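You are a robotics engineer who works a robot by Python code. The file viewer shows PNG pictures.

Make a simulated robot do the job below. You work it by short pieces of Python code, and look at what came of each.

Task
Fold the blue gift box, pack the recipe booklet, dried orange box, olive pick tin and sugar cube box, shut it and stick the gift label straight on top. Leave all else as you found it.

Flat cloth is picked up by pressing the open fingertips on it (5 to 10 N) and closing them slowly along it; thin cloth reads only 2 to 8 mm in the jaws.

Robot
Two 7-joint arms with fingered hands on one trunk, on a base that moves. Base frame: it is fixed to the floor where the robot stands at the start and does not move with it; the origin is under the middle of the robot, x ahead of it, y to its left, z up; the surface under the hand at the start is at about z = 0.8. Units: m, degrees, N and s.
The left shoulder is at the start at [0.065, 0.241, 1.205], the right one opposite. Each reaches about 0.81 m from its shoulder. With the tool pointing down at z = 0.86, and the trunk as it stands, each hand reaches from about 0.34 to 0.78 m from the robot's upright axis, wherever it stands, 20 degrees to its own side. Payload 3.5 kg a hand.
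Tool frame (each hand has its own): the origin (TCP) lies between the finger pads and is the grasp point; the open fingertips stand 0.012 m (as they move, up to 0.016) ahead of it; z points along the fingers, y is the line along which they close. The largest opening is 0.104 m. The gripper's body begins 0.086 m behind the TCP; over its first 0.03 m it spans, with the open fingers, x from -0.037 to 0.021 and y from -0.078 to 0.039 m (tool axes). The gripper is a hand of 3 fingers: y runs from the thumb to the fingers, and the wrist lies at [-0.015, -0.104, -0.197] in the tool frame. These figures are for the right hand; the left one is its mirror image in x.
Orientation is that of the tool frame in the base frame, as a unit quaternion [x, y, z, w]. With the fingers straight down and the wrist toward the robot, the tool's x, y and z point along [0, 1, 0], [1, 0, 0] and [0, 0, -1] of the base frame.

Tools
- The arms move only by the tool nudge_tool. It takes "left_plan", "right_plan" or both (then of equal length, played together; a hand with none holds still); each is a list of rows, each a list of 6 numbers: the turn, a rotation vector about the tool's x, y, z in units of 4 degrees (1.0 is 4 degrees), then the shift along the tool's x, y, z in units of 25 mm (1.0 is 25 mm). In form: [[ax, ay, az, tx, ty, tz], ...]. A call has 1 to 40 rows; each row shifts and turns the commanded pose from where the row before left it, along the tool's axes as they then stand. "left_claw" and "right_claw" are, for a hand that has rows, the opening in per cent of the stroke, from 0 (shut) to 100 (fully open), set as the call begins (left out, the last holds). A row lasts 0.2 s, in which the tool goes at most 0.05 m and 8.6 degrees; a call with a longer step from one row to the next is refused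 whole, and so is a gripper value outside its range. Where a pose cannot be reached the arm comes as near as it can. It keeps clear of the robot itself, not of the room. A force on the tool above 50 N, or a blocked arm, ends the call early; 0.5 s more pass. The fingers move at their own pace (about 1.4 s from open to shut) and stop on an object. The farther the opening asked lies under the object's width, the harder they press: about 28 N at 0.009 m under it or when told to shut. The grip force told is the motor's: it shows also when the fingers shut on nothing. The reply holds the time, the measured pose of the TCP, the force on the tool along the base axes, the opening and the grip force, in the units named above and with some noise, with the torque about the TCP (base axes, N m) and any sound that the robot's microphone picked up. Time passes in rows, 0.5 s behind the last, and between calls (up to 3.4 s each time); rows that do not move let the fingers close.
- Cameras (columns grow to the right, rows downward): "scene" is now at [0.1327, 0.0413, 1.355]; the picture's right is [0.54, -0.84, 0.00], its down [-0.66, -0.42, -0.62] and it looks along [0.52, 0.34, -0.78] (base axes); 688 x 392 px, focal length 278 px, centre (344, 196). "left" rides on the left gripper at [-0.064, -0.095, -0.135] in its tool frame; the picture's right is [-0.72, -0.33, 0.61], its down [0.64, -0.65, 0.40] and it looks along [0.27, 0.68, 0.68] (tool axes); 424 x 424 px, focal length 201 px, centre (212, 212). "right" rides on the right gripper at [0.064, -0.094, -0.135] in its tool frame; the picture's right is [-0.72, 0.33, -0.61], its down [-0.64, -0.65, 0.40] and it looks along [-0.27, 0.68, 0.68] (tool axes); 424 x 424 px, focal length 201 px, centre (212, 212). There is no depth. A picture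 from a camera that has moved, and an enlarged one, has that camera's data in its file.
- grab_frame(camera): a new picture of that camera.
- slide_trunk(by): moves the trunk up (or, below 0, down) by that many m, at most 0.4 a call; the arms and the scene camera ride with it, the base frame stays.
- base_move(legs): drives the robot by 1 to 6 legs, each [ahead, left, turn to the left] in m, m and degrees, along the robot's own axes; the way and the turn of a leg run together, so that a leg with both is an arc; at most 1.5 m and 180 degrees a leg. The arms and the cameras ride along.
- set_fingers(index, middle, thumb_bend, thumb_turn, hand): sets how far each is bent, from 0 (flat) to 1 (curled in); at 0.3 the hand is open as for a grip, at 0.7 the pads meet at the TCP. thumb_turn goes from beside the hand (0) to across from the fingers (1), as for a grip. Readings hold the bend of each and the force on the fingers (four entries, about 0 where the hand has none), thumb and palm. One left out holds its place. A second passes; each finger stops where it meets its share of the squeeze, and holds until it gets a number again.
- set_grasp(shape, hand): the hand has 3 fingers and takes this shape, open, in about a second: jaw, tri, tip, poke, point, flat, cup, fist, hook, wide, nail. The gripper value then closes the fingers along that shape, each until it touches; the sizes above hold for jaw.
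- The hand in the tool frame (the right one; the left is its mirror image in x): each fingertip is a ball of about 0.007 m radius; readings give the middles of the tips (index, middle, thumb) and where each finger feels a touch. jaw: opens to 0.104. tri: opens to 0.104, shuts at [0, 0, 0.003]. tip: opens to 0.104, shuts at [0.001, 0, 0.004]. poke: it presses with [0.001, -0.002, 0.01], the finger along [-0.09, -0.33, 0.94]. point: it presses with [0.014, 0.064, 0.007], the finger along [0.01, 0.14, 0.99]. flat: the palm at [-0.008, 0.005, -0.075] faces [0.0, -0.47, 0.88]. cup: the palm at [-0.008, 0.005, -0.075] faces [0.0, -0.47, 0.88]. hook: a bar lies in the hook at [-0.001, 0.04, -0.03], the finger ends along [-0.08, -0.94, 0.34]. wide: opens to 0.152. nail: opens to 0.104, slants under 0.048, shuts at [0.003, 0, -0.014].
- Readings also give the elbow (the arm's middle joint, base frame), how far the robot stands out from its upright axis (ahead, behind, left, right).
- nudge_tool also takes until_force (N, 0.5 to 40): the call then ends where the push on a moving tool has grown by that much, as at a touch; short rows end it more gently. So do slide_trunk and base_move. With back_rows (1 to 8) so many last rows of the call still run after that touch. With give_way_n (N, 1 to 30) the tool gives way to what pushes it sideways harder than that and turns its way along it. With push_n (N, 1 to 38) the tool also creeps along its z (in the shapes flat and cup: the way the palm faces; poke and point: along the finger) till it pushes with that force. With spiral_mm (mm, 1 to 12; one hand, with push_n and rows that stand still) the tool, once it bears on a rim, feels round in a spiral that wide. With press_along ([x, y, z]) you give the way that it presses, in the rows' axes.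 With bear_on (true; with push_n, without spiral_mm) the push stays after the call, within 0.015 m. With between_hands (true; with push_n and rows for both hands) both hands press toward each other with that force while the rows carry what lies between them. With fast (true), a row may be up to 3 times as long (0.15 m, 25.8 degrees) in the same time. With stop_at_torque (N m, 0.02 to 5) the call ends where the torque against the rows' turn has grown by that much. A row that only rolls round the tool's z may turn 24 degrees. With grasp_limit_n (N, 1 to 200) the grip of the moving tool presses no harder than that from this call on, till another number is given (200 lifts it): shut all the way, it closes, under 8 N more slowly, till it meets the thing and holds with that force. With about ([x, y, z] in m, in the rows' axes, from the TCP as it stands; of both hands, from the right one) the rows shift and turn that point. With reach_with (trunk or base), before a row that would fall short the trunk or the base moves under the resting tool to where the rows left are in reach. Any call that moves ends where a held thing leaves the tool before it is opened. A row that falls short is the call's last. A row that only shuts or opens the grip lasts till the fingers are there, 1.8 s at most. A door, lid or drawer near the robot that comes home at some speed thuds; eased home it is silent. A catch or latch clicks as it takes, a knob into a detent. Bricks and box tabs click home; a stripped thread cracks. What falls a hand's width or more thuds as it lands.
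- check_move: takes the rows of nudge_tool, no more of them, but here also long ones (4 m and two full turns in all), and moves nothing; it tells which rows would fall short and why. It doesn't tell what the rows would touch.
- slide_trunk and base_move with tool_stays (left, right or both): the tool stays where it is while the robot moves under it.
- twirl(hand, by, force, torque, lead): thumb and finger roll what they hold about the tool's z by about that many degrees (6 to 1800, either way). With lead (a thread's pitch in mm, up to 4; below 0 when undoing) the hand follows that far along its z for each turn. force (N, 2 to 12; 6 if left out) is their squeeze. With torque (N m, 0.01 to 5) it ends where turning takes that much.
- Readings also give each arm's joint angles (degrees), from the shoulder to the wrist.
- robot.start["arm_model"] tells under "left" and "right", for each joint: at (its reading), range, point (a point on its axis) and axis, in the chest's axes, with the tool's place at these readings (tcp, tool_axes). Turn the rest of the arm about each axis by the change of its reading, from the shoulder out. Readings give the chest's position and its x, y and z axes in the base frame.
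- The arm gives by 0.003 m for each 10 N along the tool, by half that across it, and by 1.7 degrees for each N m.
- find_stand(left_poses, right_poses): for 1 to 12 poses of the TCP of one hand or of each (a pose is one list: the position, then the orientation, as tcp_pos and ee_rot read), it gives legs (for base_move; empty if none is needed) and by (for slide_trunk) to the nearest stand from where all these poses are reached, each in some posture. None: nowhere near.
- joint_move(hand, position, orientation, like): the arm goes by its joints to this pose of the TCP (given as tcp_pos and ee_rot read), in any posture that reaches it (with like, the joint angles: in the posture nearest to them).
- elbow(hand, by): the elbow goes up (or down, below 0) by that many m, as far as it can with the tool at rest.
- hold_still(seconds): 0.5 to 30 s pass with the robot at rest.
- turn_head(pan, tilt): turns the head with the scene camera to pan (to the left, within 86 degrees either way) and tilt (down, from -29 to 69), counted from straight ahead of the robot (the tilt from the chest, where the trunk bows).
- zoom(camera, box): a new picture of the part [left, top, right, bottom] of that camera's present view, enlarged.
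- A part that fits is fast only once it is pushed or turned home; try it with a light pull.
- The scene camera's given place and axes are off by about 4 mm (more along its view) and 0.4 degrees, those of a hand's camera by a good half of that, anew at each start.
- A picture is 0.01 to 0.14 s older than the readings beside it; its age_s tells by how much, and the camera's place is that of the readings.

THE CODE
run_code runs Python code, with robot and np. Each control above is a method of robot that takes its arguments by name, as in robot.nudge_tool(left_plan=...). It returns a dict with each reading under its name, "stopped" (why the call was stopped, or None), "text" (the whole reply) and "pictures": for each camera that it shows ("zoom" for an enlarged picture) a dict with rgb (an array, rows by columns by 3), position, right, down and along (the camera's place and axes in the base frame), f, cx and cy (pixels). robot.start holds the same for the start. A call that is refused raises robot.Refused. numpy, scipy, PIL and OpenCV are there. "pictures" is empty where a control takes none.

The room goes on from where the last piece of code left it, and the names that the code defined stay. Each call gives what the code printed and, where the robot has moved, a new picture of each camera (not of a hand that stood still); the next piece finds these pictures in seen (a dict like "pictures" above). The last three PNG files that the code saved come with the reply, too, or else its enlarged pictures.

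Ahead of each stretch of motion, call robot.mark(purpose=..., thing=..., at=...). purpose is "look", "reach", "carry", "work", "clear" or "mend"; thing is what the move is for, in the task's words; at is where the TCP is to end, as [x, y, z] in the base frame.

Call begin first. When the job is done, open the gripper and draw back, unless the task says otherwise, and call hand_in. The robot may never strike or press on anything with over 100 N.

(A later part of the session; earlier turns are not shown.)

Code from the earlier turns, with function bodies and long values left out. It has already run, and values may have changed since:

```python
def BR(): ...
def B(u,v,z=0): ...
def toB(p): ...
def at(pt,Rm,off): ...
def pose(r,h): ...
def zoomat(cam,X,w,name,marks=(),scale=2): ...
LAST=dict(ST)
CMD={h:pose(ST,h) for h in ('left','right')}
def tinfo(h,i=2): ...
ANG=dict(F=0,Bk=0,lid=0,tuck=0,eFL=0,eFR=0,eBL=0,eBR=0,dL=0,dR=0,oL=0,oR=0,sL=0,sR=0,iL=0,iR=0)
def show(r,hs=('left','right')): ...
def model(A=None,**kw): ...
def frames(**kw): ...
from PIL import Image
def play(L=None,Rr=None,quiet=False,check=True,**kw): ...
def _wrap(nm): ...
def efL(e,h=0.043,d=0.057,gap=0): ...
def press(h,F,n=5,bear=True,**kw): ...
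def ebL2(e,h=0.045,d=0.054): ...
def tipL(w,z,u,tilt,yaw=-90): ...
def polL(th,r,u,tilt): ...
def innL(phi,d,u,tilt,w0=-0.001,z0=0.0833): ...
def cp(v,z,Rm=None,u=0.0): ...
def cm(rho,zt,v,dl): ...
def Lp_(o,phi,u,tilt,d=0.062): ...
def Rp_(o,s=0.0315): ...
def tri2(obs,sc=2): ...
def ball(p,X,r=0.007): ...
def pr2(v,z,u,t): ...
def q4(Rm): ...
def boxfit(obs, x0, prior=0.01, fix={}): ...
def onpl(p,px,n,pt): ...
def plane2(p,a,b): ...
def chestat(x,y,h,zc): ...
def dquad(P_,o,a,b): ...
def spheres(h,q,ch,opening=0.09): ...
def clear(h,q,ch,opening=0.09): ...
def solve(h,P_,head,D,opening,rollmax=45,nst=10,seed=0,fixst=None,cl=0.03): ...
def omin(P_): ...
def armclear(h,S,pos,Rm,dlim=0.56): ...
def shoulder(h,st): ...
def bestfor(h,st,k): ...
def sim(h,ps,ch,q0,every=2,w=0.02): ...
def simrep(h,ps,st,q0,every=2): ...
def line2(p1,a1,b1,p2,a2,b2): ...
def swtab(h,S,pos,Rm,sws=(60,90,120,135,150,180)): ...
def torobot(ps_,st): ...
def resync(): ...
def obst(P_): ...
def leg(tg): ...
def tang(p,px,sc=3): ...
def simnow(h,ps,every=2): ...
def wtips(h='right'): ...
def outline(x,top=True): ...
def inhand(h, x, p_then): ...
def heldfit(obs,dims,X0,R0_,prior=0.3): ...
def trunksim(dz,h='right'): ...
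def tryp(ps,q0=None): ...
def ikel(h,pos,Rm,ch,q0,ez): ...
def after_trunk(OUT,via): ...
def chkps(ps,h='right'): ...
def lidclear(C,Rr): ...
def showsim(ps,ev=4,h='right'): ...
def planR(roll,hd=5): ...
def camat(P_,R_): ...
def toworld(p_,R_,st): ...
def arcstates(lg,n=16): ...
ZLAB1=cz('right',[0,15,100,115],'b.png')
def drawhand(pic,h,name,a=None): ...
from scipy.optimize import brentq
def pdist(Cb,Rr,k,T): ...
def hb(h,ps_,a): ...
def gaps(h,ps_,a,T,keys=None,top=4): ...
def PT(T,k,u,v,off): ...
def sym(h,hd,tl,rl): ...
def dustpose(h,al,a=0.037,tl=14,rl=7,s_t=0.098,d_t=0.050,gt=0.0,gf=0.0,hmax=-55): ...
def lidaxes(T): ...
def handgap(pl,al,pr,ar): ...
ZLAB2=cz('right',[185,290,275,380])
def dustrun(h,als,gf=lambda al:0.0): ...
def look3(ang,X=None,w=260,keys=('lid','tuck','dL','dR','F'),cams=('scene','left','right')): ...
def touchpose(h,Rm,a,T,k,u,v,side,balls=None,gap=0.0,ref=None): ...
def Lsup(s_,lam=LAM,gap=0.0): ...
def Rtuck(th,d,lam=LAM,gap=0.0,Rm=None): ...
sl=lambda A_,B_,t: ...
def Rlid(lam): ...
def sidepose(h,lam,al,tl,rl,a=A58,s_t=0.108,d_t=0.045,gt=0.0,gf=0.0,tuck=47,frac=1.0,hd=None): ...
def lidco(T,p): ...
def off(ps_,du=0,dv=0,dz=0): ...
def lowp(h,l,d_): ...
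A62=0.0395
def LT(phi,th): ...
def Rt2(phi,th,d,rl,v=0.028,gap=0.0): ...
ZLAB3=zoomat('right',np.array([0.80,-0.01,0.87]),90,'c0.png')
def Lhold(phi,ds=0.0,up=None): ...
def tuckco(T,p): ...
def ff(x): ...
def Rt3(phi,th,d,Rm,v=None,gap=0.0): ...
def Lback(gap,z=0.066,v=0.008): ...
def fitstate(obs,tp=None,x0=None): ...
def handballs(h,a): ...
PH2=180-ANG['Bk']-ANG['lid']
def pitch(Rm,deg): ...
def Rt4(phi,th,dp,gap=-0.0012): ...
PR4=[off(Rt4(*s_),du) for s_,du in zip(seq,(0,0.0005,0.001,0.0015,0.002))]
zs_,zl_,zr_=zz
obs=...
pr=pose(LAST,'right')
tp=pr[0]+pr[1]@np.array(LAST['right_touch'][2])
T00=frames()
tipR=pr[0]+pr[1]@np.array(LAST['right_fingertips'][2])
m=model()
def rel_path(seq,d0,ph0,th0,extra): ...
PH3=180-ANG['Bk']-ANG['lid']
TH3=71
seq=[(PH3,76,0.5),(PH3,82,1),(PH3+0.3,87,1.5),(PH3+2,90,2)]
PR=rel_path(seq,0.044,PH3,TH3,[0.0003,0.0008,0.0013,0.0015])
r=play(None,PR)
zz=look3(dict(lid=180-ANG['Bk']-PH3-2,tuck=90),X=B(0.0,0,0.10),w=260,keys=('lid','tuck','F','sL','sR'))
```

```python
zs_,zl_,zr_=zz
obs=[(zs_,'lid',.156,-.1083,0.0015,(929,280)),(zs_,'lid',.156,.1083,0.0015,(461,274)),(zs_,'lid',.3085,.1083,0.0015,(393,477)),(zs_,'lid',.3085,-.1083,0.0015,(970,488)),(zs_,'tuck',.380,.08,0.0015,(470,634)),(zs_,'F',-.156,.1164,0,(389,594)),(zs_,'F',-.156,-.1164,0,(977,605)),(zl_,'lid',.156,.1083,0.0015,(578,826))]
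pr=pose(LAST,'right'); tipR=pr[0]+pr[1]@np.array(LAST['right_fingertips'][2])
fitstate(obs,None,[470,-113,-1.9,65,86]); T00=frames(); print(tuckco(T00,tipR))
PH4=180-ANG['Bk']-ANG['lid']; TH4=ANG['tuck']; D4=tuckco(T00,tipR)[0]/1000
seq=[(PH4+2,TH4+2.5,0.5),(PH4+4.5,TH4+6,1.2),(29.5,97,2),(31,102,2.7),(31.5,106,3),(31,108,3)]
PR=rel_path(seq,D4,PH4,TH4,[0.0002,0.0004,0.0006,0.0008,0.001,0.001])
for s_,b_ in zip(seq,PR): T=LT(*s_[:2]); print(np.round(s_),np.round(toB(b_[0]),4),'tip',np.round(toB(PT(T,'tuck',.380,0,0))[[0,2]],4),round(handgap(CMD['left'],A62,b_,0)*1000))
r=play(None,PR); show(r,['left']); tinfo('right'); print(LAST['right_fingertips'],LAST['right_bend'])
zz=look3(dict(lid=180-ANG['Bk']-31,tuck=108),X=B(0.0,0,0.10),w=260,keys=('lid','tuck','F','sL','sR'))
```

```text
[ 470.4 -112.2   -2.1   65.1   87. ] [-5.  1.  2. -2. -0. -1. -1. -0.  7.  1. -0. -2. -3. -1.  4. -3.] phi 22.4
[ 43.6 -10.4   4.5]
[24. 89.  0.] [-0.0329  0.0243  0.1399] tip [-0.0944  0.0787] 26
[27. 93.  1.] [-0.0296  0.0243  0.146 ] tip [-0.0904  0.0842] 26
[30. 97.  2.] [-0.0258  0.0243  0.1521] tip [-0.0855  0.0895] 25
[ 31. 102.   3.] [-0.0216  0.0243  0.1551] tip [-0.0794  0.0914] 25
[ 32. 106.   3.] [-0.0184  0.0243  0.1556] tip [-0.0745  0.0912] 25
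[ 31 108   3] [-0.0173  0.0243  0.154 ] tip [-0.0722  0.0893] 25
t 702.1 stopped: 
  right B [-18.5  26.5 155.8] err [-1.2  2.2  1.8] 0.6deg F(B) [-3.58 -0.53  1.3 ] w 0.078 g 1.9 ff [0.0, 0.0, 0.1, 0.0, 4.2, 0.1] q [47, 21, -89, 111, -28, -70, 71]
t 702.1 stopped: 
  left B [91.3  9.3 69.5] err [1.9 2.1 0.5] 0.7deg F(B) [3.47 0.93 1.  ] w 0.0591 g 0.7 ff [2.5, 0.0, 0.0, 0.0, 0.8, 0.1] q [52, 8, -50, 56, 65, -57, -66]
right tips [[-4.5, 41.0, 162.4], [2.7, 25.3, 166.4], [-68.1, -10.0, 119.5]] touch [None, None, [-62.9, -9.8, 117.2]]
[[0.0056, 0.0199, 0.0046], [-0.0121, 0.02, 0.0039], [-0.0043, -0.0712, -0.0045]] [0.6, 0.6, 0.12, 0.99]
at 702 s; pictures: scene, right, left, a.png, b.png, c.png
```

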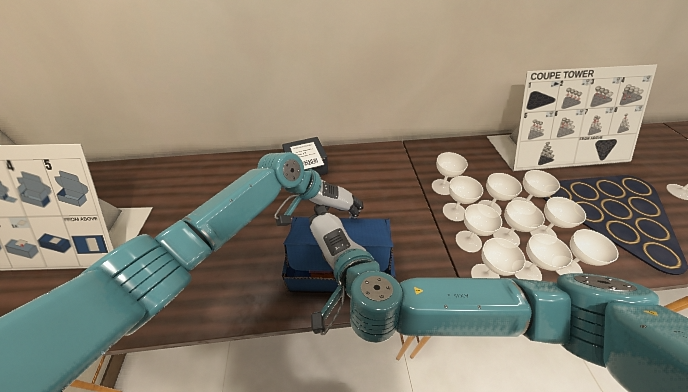

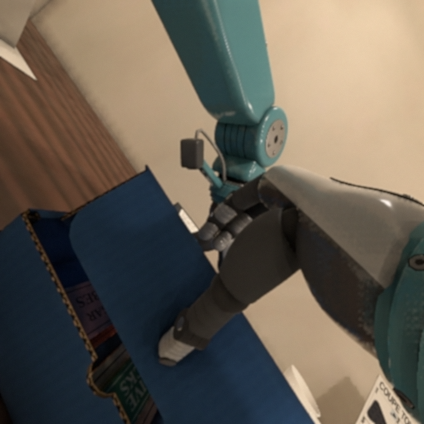

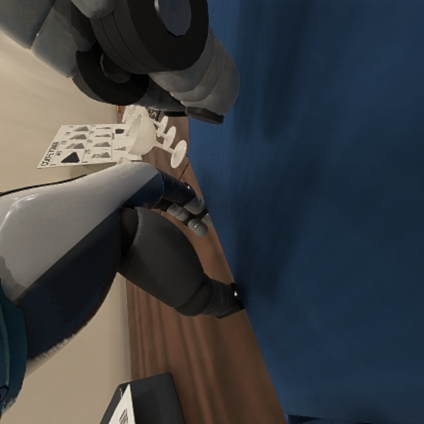

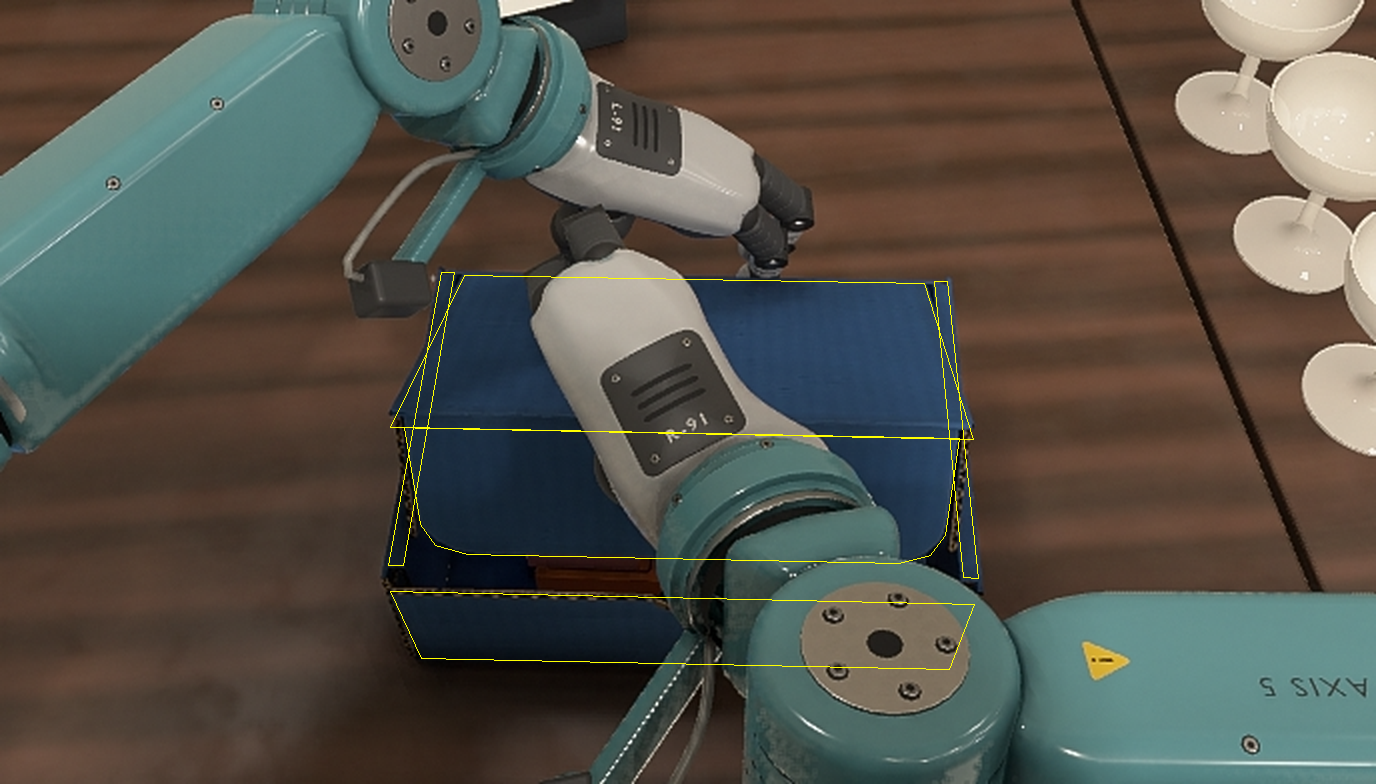

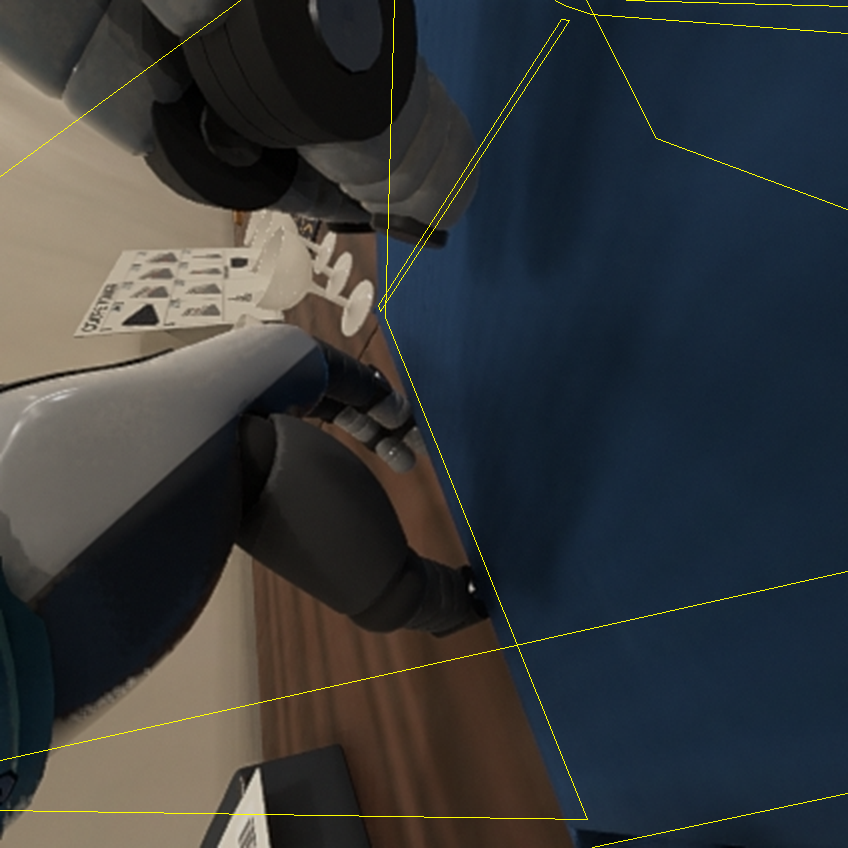

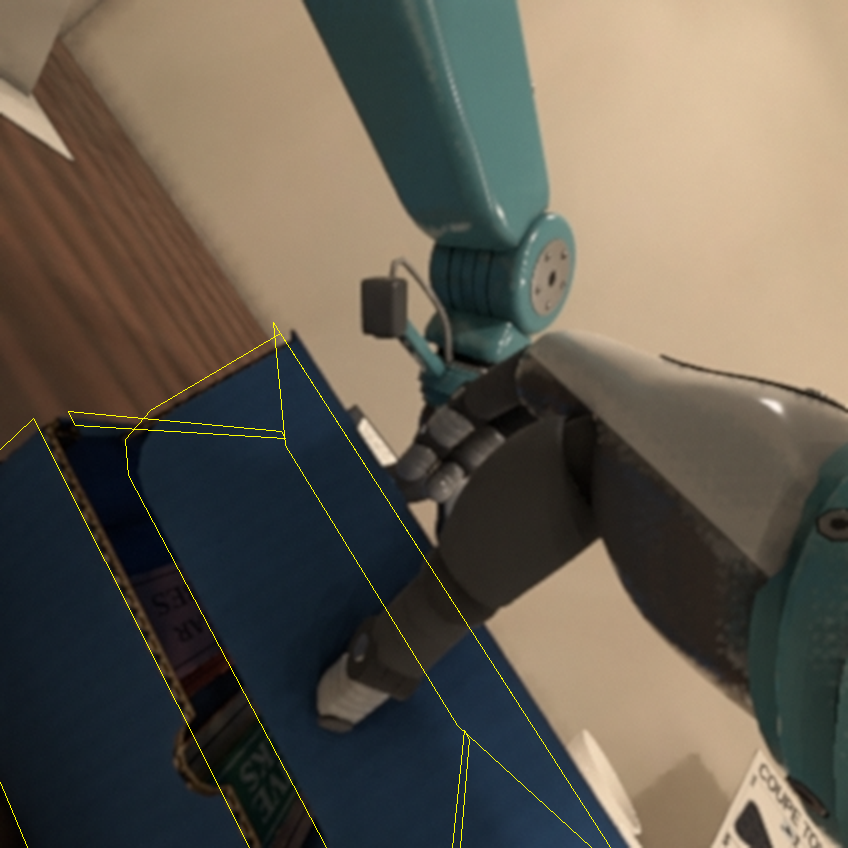

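```python
zs_,zl_,zr_=zz
obs=[(zs_,'lid',.156,-.1083,0.0015,(929,280)),(zs_,'lid',.156,.1083,0.0015,(461,274)),(zs_,'lid',.3085,.1083,0.0015,(390,413)),(zs_,'lid',.3085,-.1083,0.0015,(972,425)),(zs_,'tuck',.380,.08,0.0015,(472,555)),(zs_,'F',-.156,.1164,0,(389,592)),(zl_,'lid',.156,.1083,0.0015,(577,826))]
pr=pose(LAST,'right'); tipR=pr[0]+pr[1]@np.array(LAST['right_fingertips'][2])
ANG['lid']=55;ANG['tuck']=108
fitstate(obs,pr[0]+pr[1]@np.array(LAST['right_touch'][2])); T00=frames(); print(tuckco(T00,tipR),'tip',np.round(toB(PT(T00,'tuck',.380,0,0))[[0,2]],4))
PH5=180-ANG['Bk']-ANG['lid']; TH5=ANG['tuck']; D5=tuckco(T00,tipR)[0]/1000
seq=[(PH5-1,TH5+0.3,-0.5),(PH5-3,TH5+0.5,-1.8),(PH5-5.2,TH5,-3.3),(PH5-7.2,TH5-1,-4.8),(PH5-8.8,TH5-2,-6),(PH5-9.8,TH5-2.7,-6.8)]
PR=rel_path(seq,D5,PH5,TH5,[0]*6)
for s_,b_ in zip(seq,PR):
    T=LT(*s_[:2]); N,Cb,Rr=hb('right',b_,0); fi=np.array([n[0] in 'im' for n in N]); th_=np.array([n in('t2','t3','t4') for n in N])
    print(np.round(s_),np.round(Cb[10],4),'tip',np.round(toB(PT(T,'tuck',.380,0,0))[[0,2]],4),'fing',round(pdist(Cb[fi],Rr[fi],'lid',T)[0].min()*1000,1),'prox',round(pdist(Cb[th_],Rr[th_],'tuck',T)[0].min()*1000,1),gaps('right',b_,0,T,keys=['F']))
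r=play(None,PR); show(r,['left']); tinfo('right'); print(LAST['right_fingertips'],LAST['right_bend'])
zz=look3(dict(lid=180-ANG['Bk']-seq[-1][0],tuck=seq[-1][1]),X=B(0.0,0,0.10),w=260,keys=('lid','tuck','F','sL','sR'))
```

```text
[ 471.5 -111.6   -2.2   55.3  108.4] [-5. -1.  2. -4. -2.  0.  1.  0.  8. -3.  0. -3.  2. -0. -8.] phi 32.2
[ 44.4 -10.7   4.2] tip [-0.0716  0.0922]
[ 31. 109.  -0.] [-0.0649 -0.014   0.1149] tip [-0.0714  0.0896] fing 16.9 prox 5.0 [(np.float64(29.8), 'F', 'tn1', 'in')]
[ 29. 109.  -2.] [-0.0658 -0.014   0.1101] tip [-0.0714  0.0845] fing 15.2 prox 3.3 [(np.float64(25.1), 'F', 'tn1', 'in')]
[ 27. 108.  -3.] [-0.0673 -0.014   0.1048] tip [-0.072  0.079] fing 12.9 prox 1.7 [(np.float64(19.9), 'F', 'tn1', 'in')]
[ 25. 107.  -5.] [-0.0689 -0.014   0.1   ] tip [-0.0731  0.074 ] fing 10.3 prox 0.4 [(np.float64(15.2), 'F', 'tn1', 'in')]
[ 23. 106.  -6.] [-0.0701 -0.014   0.0961] tip [-0.0741  0.07  ] fing 8.1 prox -0.6 [(np.float64(11.6), 'F', 'tn1', 'in')]
[ 22. 106.  -7.] [-0.0709 -0.014   0.0937] tip [-0.0748  0.0675] fing 6.6 prox -1.2 [(np.float64(9.5), 'F', 'tn1', 'in')]
t 703.6 stopped: 
  right B [-20.8  25.5 125.5] err [0.1 1.9 0.9] 0.5deg F(B) [-3.41  0.07  1.7 ] w 0.0772 g 2.2 ff [0.1, 0.0, 0.0, 0.1, 3.2, 0.0] q [46, 20, -88, 108, -23, -67, 72]
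t 703.6 stopped: 
  left B [90.2  8.8 69.4] err [1.9 2.1 0.4] 0.7deg F(B) [2.68 0.6  0.2 ] w 0.06 g 0.4 ff [2.5, 0.1, 0.0, 0.0, 1.0, 0.0] q [52, 8, -50, 56, 65, -57, -66]
right tips [[-6.1, 39.9, 130.6], [1.4, 24.2, 133.8], [-73.7, -11.4, 94.0]] touch [None, None, [-67.1, -10.9, 94.0]]
[[0.0056, 0.0199, 0.0046], [-0.0121, 0.02, 0.0039], [-0.0052, -0.0715, -0.0038]] [0.6, 0.6, 0.13, 1.0]
at 704 s; pictures: scene, right, a.png, b.png, c.png
```

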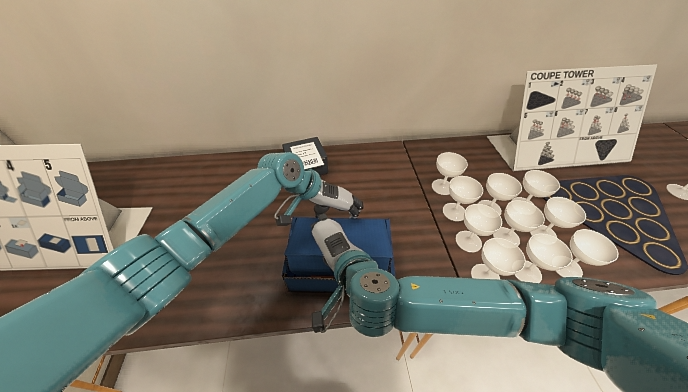

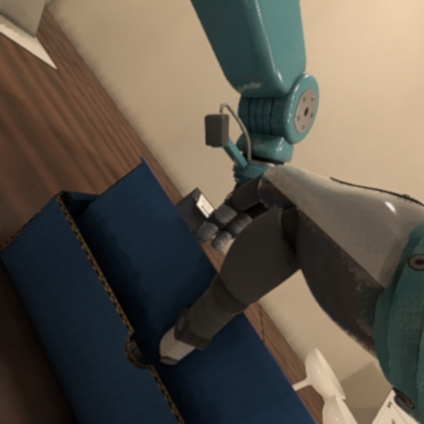

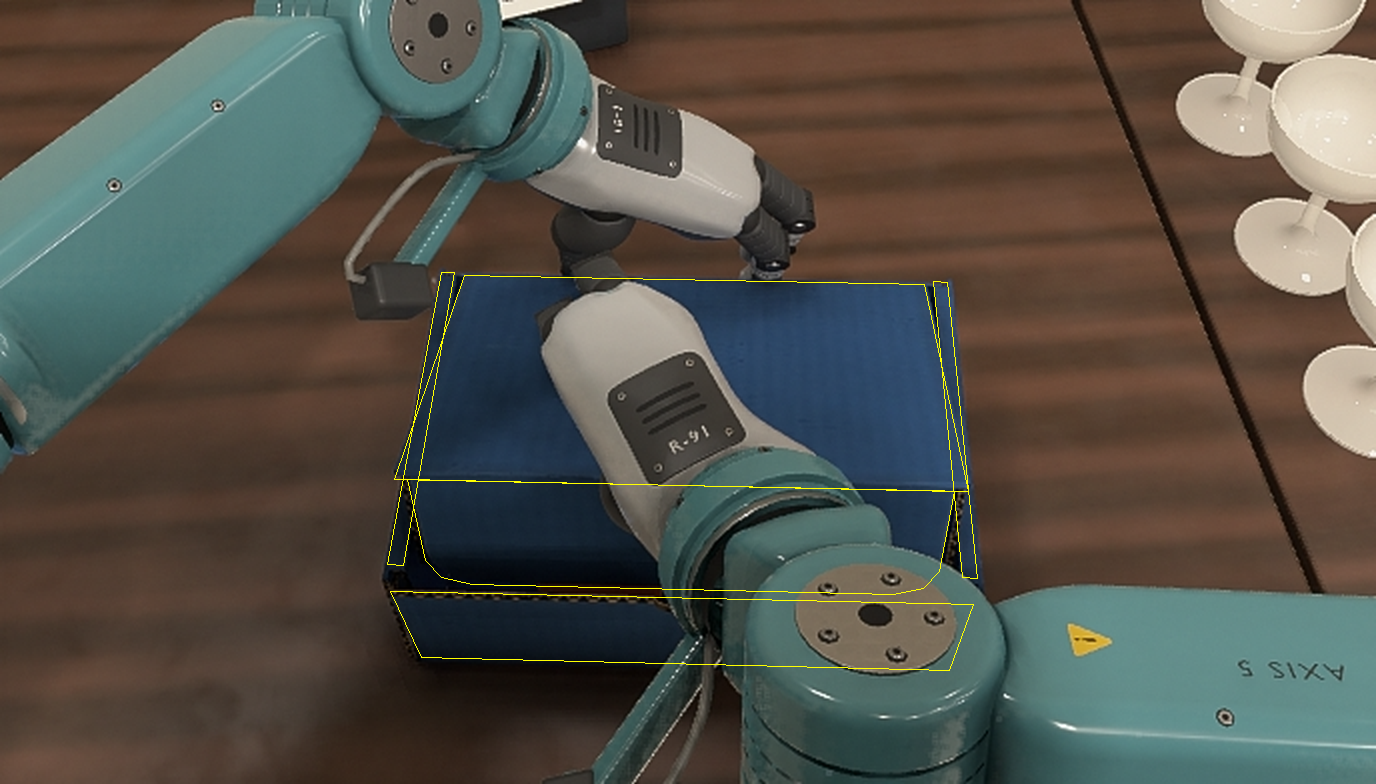

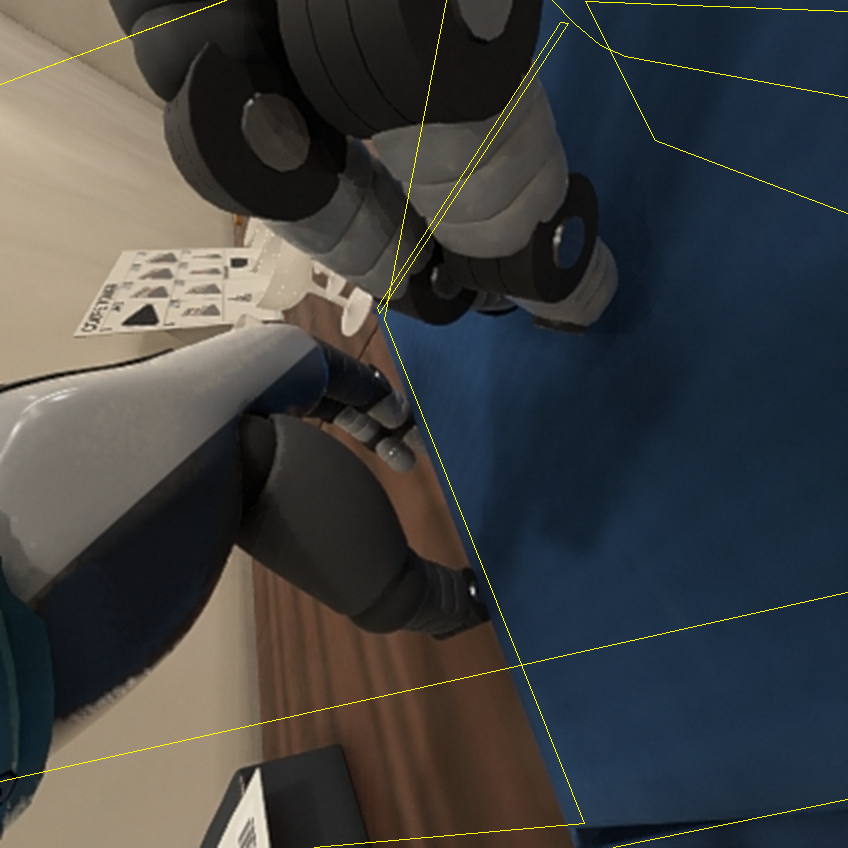

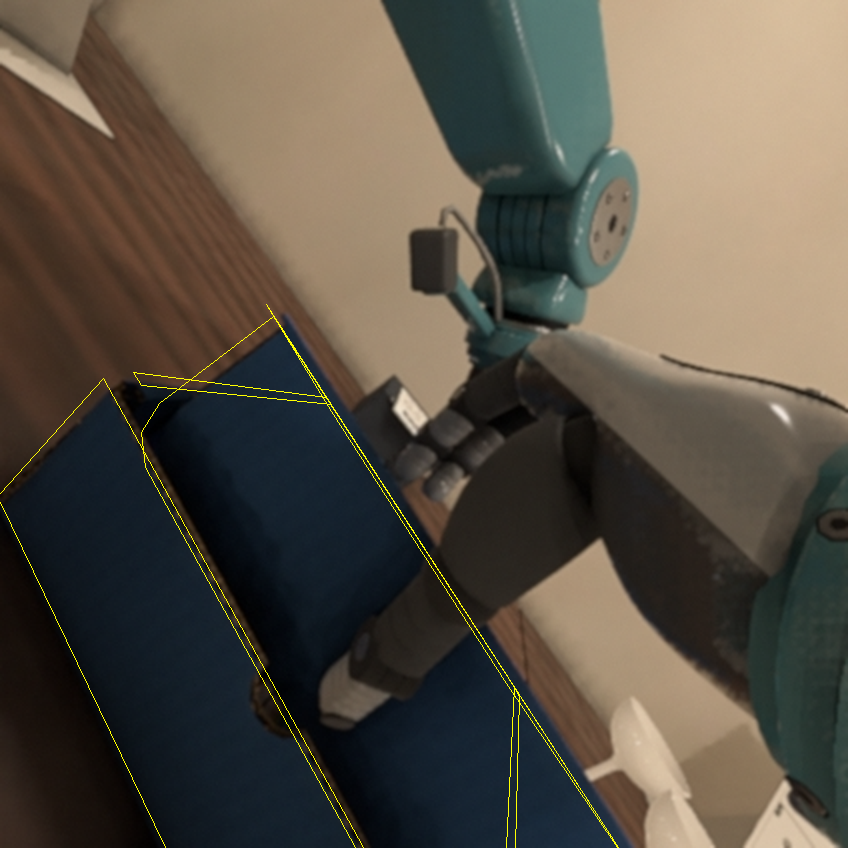

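```python
t_=np.array(LAST['right_fingertips'][2]); p0,R0_=CMD['right']; c0=p0+R0_@t_; cb=toB(c0); print(np.round(cb,4))
def tp_(du,dz,dp,dv=0): return at(c0+BR()@np.array([du,dv,dz]),pitch(R0_,dp),t_)
W=[(-0.004,0.001,-2,0),(-0.011,0.0015,-3.5,-0.002),(-0.020,0.001,-4.5,-0.005),(-0.029,-0.003,-5.5,-0.008),(-0.036,-0.009,-6.3,-0.011),(-0.041,-0.016,-7,-0.013),(-0.044,-0.022,-7.5,-0.014),(-0.045,-0.026,-8,-0.014)]
PR=[tp_(*w) for w in W]
for b_ in PR:
    N,Cb,Rr=hb('right',b_,0); fi=np.array([n[0] in 'im' for n in N]); th_=np.array([n[0]=='t' for n in N])
    f=lambda ph: (lambda d,nz: np.where(nz>0,-0.01,d).min())(*pdist(Cb[fi],Rr[fi],'lid',LT(ph,95)))
    ph=brentq(f,-10,30); T=LT(ph,ph+82)
    print(np.round(Cb[10],4),np.round(Cb[0],4),'phi',round(ph,1),'thumb-F',round(pdist(Cb[th_],Rr[th_],'F',T)[0].min()*1000,1),'thumb-tuck',round(pdist(Cb[th_],Rr[th_],'tuck',T)[0].min()*1000,1))
print(chkps(PR,'right'))
```

```text
[-0.0735 -0.0137  0.0932]
[-0.0749 -0.014   0.0946] [-0.0094  0.0385  0.1288] phi 24.9 thumb-F 6.8 thumb-tuck -4.6
[-0.0819 -0.016   0.095 ] [-0.0156  0.0365  0.1275] phi 22.8 thumb-F 5.7 thumb-tuck 0.9
[-0.0909 -0.019   0.0945] [-0.024   0.0335  0.1258] phi 20.2 thumb-F 7.8 thumb-tuck 8.1
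[-0.0999 -0.022   0.0904] [-0.0324  0.0305  0.1206] phi 16.2 thumb-F 10.6 thumb-tuck 14.6
[-0.1069 -0.025   0.0844] [-0.039   0.0275  0.1136] phi 11.9 thumb-F 14.8 thumb-tuck 19.4
[-0.1119 -0.027   0.0774] [-0.0437  0.0255  0.1058] phi 7.7 thumb-F 19.5 thumb-tuck 23.1
[-0.1149 -0.028   0.0713] [-0.0464  0.0245  0.0992] phi 4.3 thumb-F 22.9 thumb-tuck 25.5
[-0.1159 -0.028   0.0673] [-0.0472  0.0245  0.0945] phi 2.1 thumb-F 23.0 thumb-tuck 26.4
every row is in reach
at 704 s; pictures: scene
```

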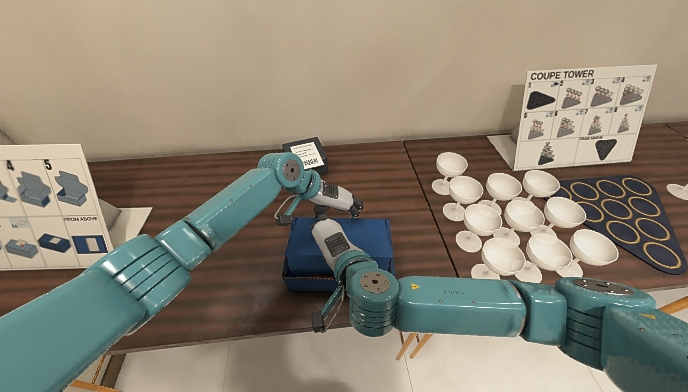

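```python
W=[(-0.004,0.001,-2.5,0),(-0.011,0.0015,-4.3,-0.002),(-0.020,0.001,-5.3,-0.004),(-0.027,-0.003,-6,-0.006),(-0.032,-0.009,-6.6,-0.008),(-0.035,-0.016,-7.2,-0.009),(-0.037,-0.022,-7.7,-0.009),(-0.0375,-0.0255,-8,-0.009)]
PR=[tp_(*w) for w in W]
r=play(None,PR); show(r,['left']); tinfo('right'); print(LAST['right_fingertips'],LAST['right_bend'])
zz=look3(dict(lid=180-ANG['Bk']-3,tuck=88),X=B(0.0,0,0.08),w=260,keys=('lid','F','sL','sR'))
```

```text
t 705.7 stopped: 
  right B [-53.7  15.2  93.1] err [0.8 0.5 1.7] 0.4deg F(B) [ 1.31 -0.35  2.1 ] w 0.0729 g 1.7 ff [2.5, 0.1, 0.0, 0.0, 0.0, 0.0] q [44, 22, -89, 110, -18, -67, 72]
t 705.7 stopped: 
  left B [88.8  7.6 67.9] err [ 0.4  0.9 -1.1] 0.6deg F(B) [-0.1 -0.   0.5] w 0.0634 g 0.1 ff [0.0, 0.1, 0.0, 0.1, 0.0, 0.1] q [52, 8, -50, 56, 65, -57, -66]
right tips [[-40.7, 27.7, 97.5], [-30.6, 13.9, 98.3], [-108.8, -21.9, 68.8]] touch [[-39.0, 31.1, 90.2], None, None]
[[0.0048, 0.0178, 0.0024], [-0.0121, 0.02, 0.0039], [-0.0058, -0.0704, -0.0031]] [0.63, 0.6, 0.16, 1.0]
at 706 s; pictures: scene, right, left, a.png, b.png, c.png
```

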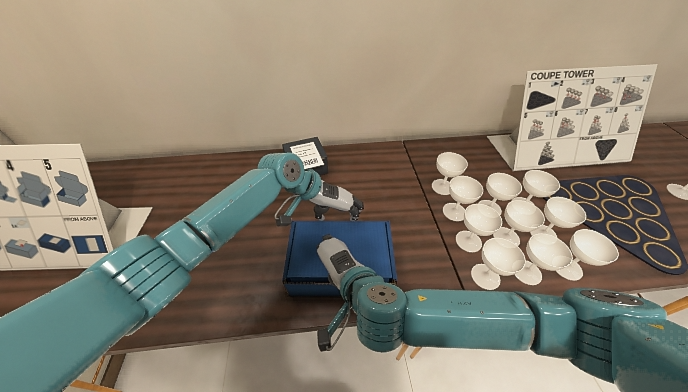

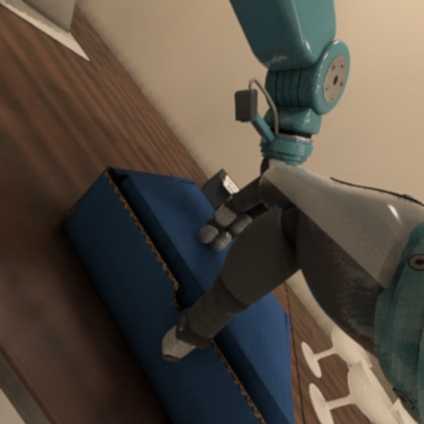

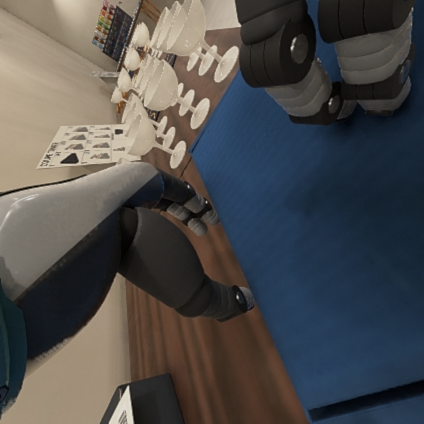

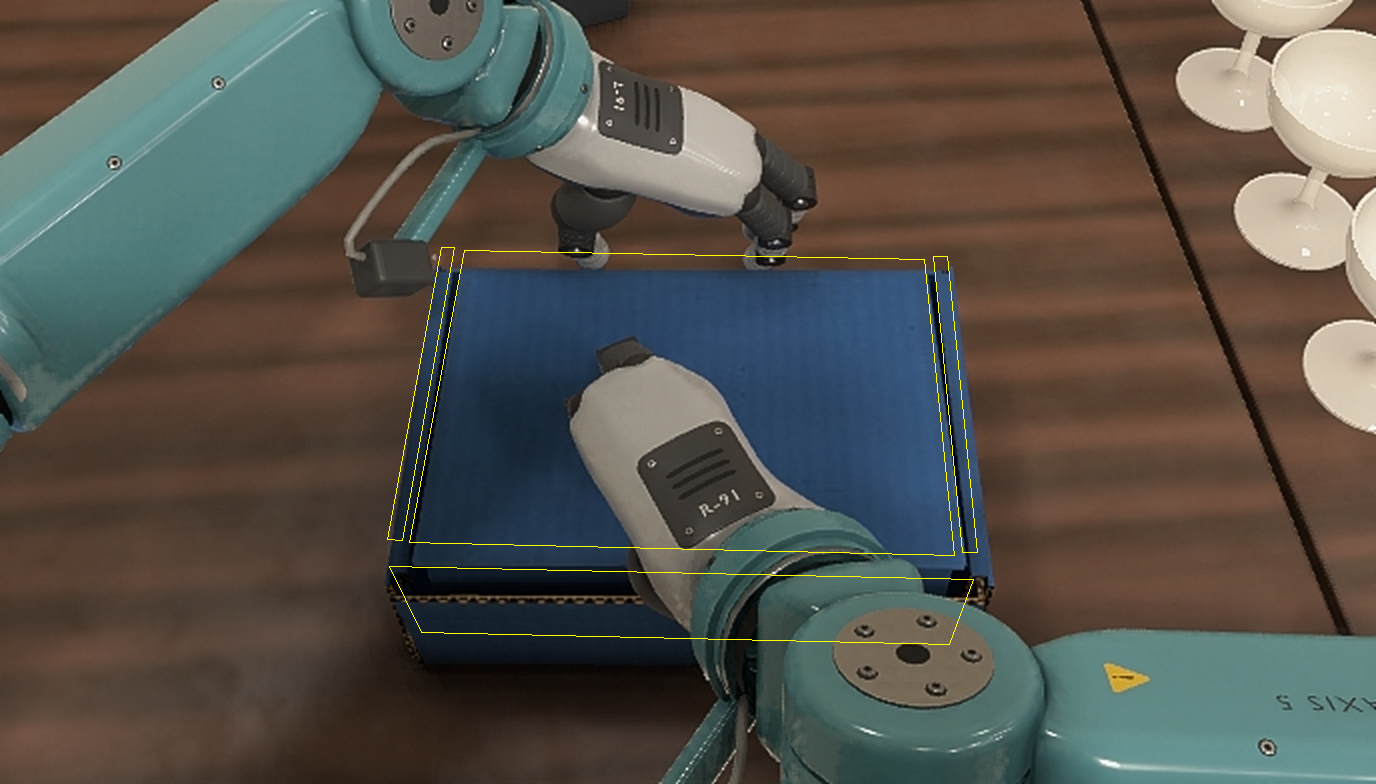

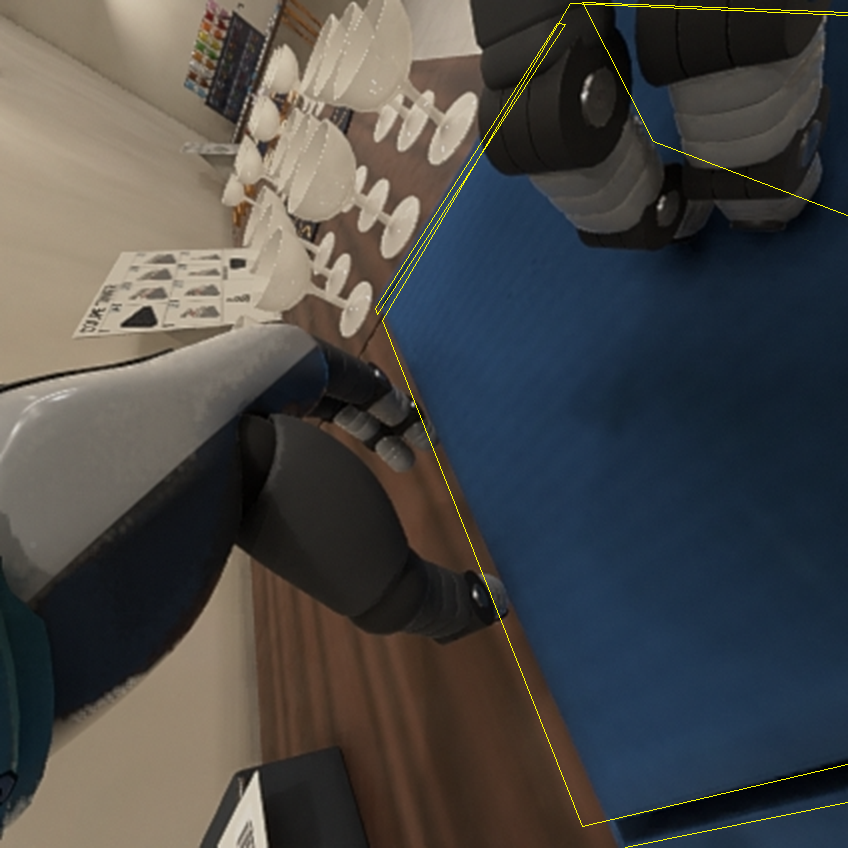

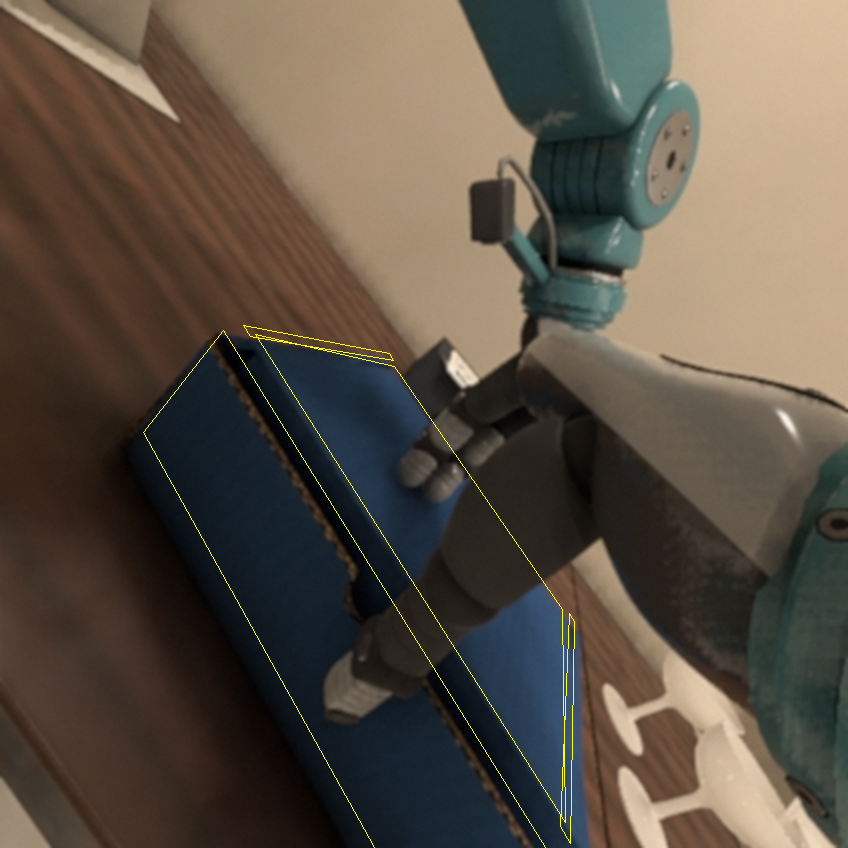

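```python
PR=[off(CMD['right'],0,0,-0.0025*(i+1)) for i in range(8)]
r=play(None,PR,until_force=5.0); tinfo('right'); print(LAST['right_fingertips'],LAST['right_bend'],r.get('heard'))
zz=look3(dict(lid=180-ANG['Bk']-0,tuck=88),X=B(0.0,0,0.08),w=260,keys=())
```

```text
t 707.4 stopped: stopped in row 6 (right hand): the force on the tool changed by as much as was asked; the 
  right B [-55.2  17.1  82.8] err [-0.7  2.5 11.4] 0.3deg F(B) [-0.5  -0.12  0.6 ] w 0.0777 g 0.1 ff [0.2, 0.1, 0.0, 0.0, 0.0, 0.1] q [43, 22, -89, 108, -19, -66, 73]
right tips [[-39.1, 35.4, 87.2], [-33.7, 17.6, 88.9], [-110.4, -20.1, 58.9]] touch None
[[0.0085, 0.0229, 0.0041], [-0.0099, 0.0199, 0.0025], [-0.0058, -0.0704, -0.0031]] [0.59, 0.6, 0.16, 1.0] None
at 707 s; pictures: scene, right, a.png, b.png, c.png
```

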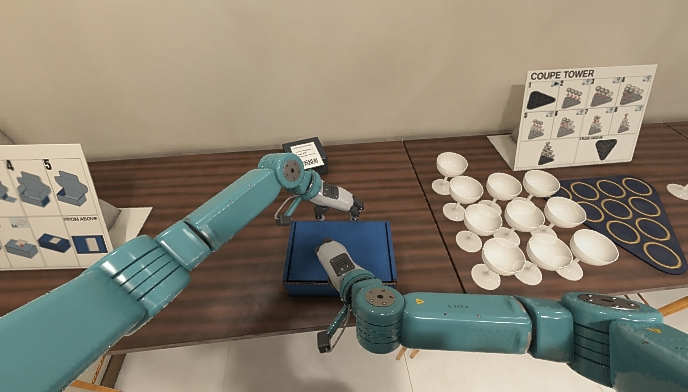

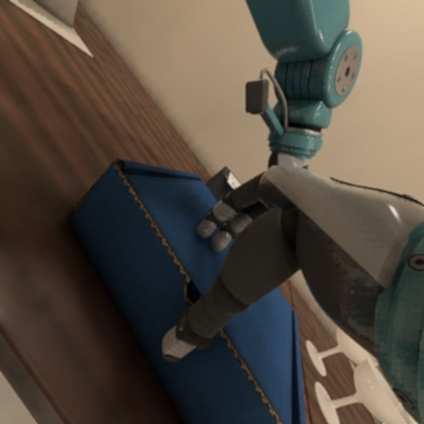

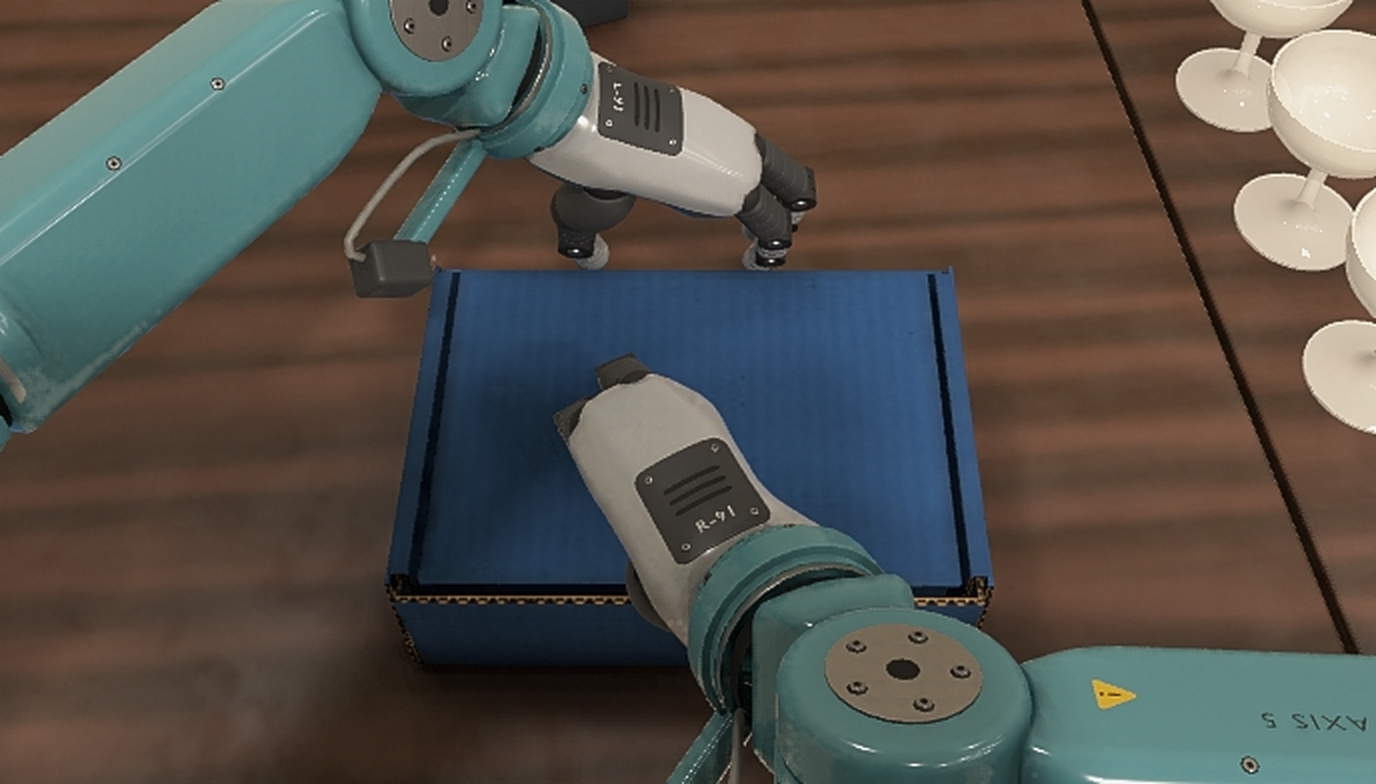

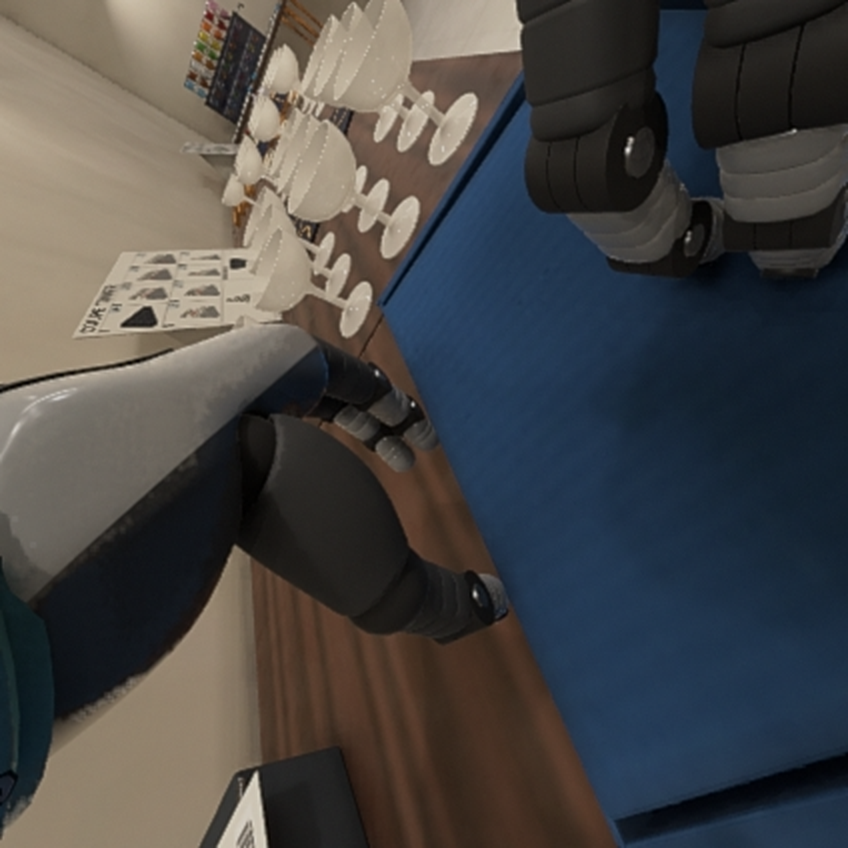

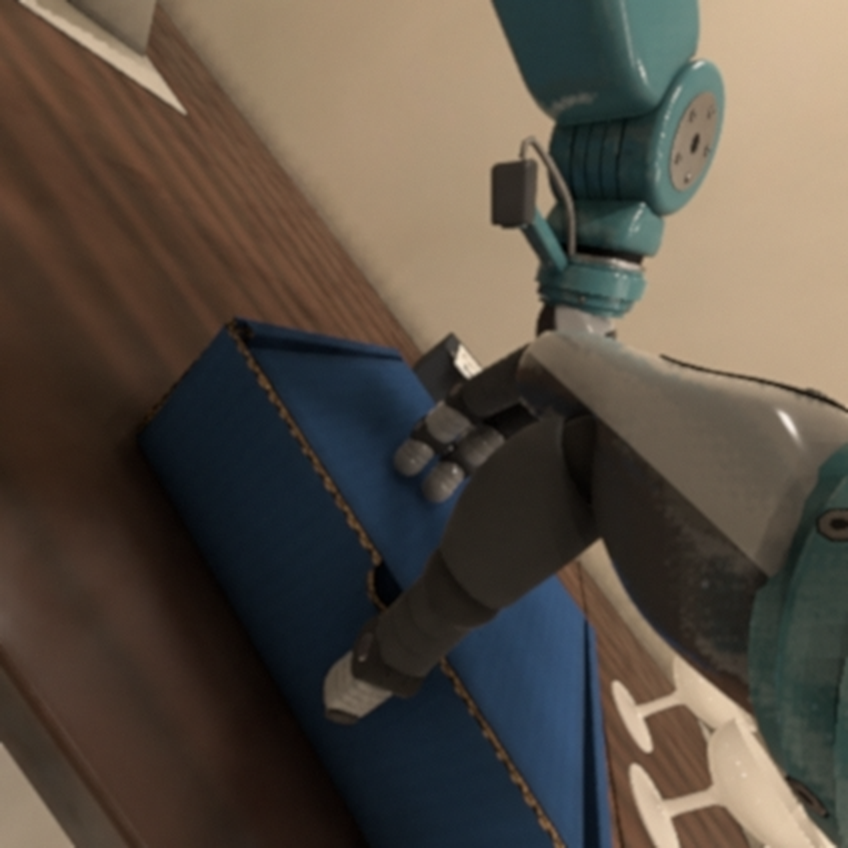

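```python
def sv(z,name,sc=2): 
    H,W=z['rgb'].shape[:2]; Image.fromarray(z['rgb'].astype(np.uint8)).resize((int(W*sc),int(H*sc)),Image.LANCZOS).save(name)
sv(ZLAB1,'a.png'); sv(ZLAB2,'b.png'); sv(ZLAB3,'c.png')
for z in (ZLAB1,ZLAB2,ZLAB3): print(np.round(z['position'],3),z['f'],z['rgb'].shape)
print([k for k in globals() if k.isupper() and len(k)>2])
```

```text
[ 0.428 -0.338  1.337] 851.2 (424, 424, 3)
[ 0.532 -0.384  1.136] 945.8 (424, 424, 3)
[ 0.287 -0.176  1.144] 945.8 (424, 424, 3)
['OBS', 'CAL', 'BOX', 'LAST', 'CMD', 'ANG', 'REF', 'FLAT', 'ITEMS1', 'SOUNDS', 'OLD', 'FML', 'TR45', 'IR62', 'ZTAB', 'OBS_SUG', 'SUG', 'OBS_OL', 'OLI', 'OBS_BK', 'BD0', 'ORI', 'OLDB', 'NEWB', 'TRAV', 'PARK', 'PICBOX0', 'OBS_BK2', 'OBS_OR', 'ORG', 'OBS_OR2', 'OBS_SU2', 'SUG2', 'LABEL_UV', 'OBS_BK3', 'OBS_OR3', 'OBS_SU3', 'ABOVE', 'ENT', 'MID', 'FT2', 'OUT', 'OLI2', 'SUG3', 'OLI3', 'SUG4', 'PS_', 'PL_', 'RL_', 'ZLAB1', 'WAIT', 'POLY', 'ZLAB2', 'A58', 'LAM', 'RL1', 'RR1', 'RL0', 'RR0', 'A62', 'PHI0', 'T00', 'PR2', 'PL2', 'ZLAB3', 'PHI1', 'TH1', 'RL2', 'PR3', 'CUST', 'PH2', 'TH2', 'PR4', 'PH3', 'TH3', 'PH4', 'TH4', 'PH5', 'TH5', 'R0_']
at 707 s; pictures: a.png, b.png, c.png
```

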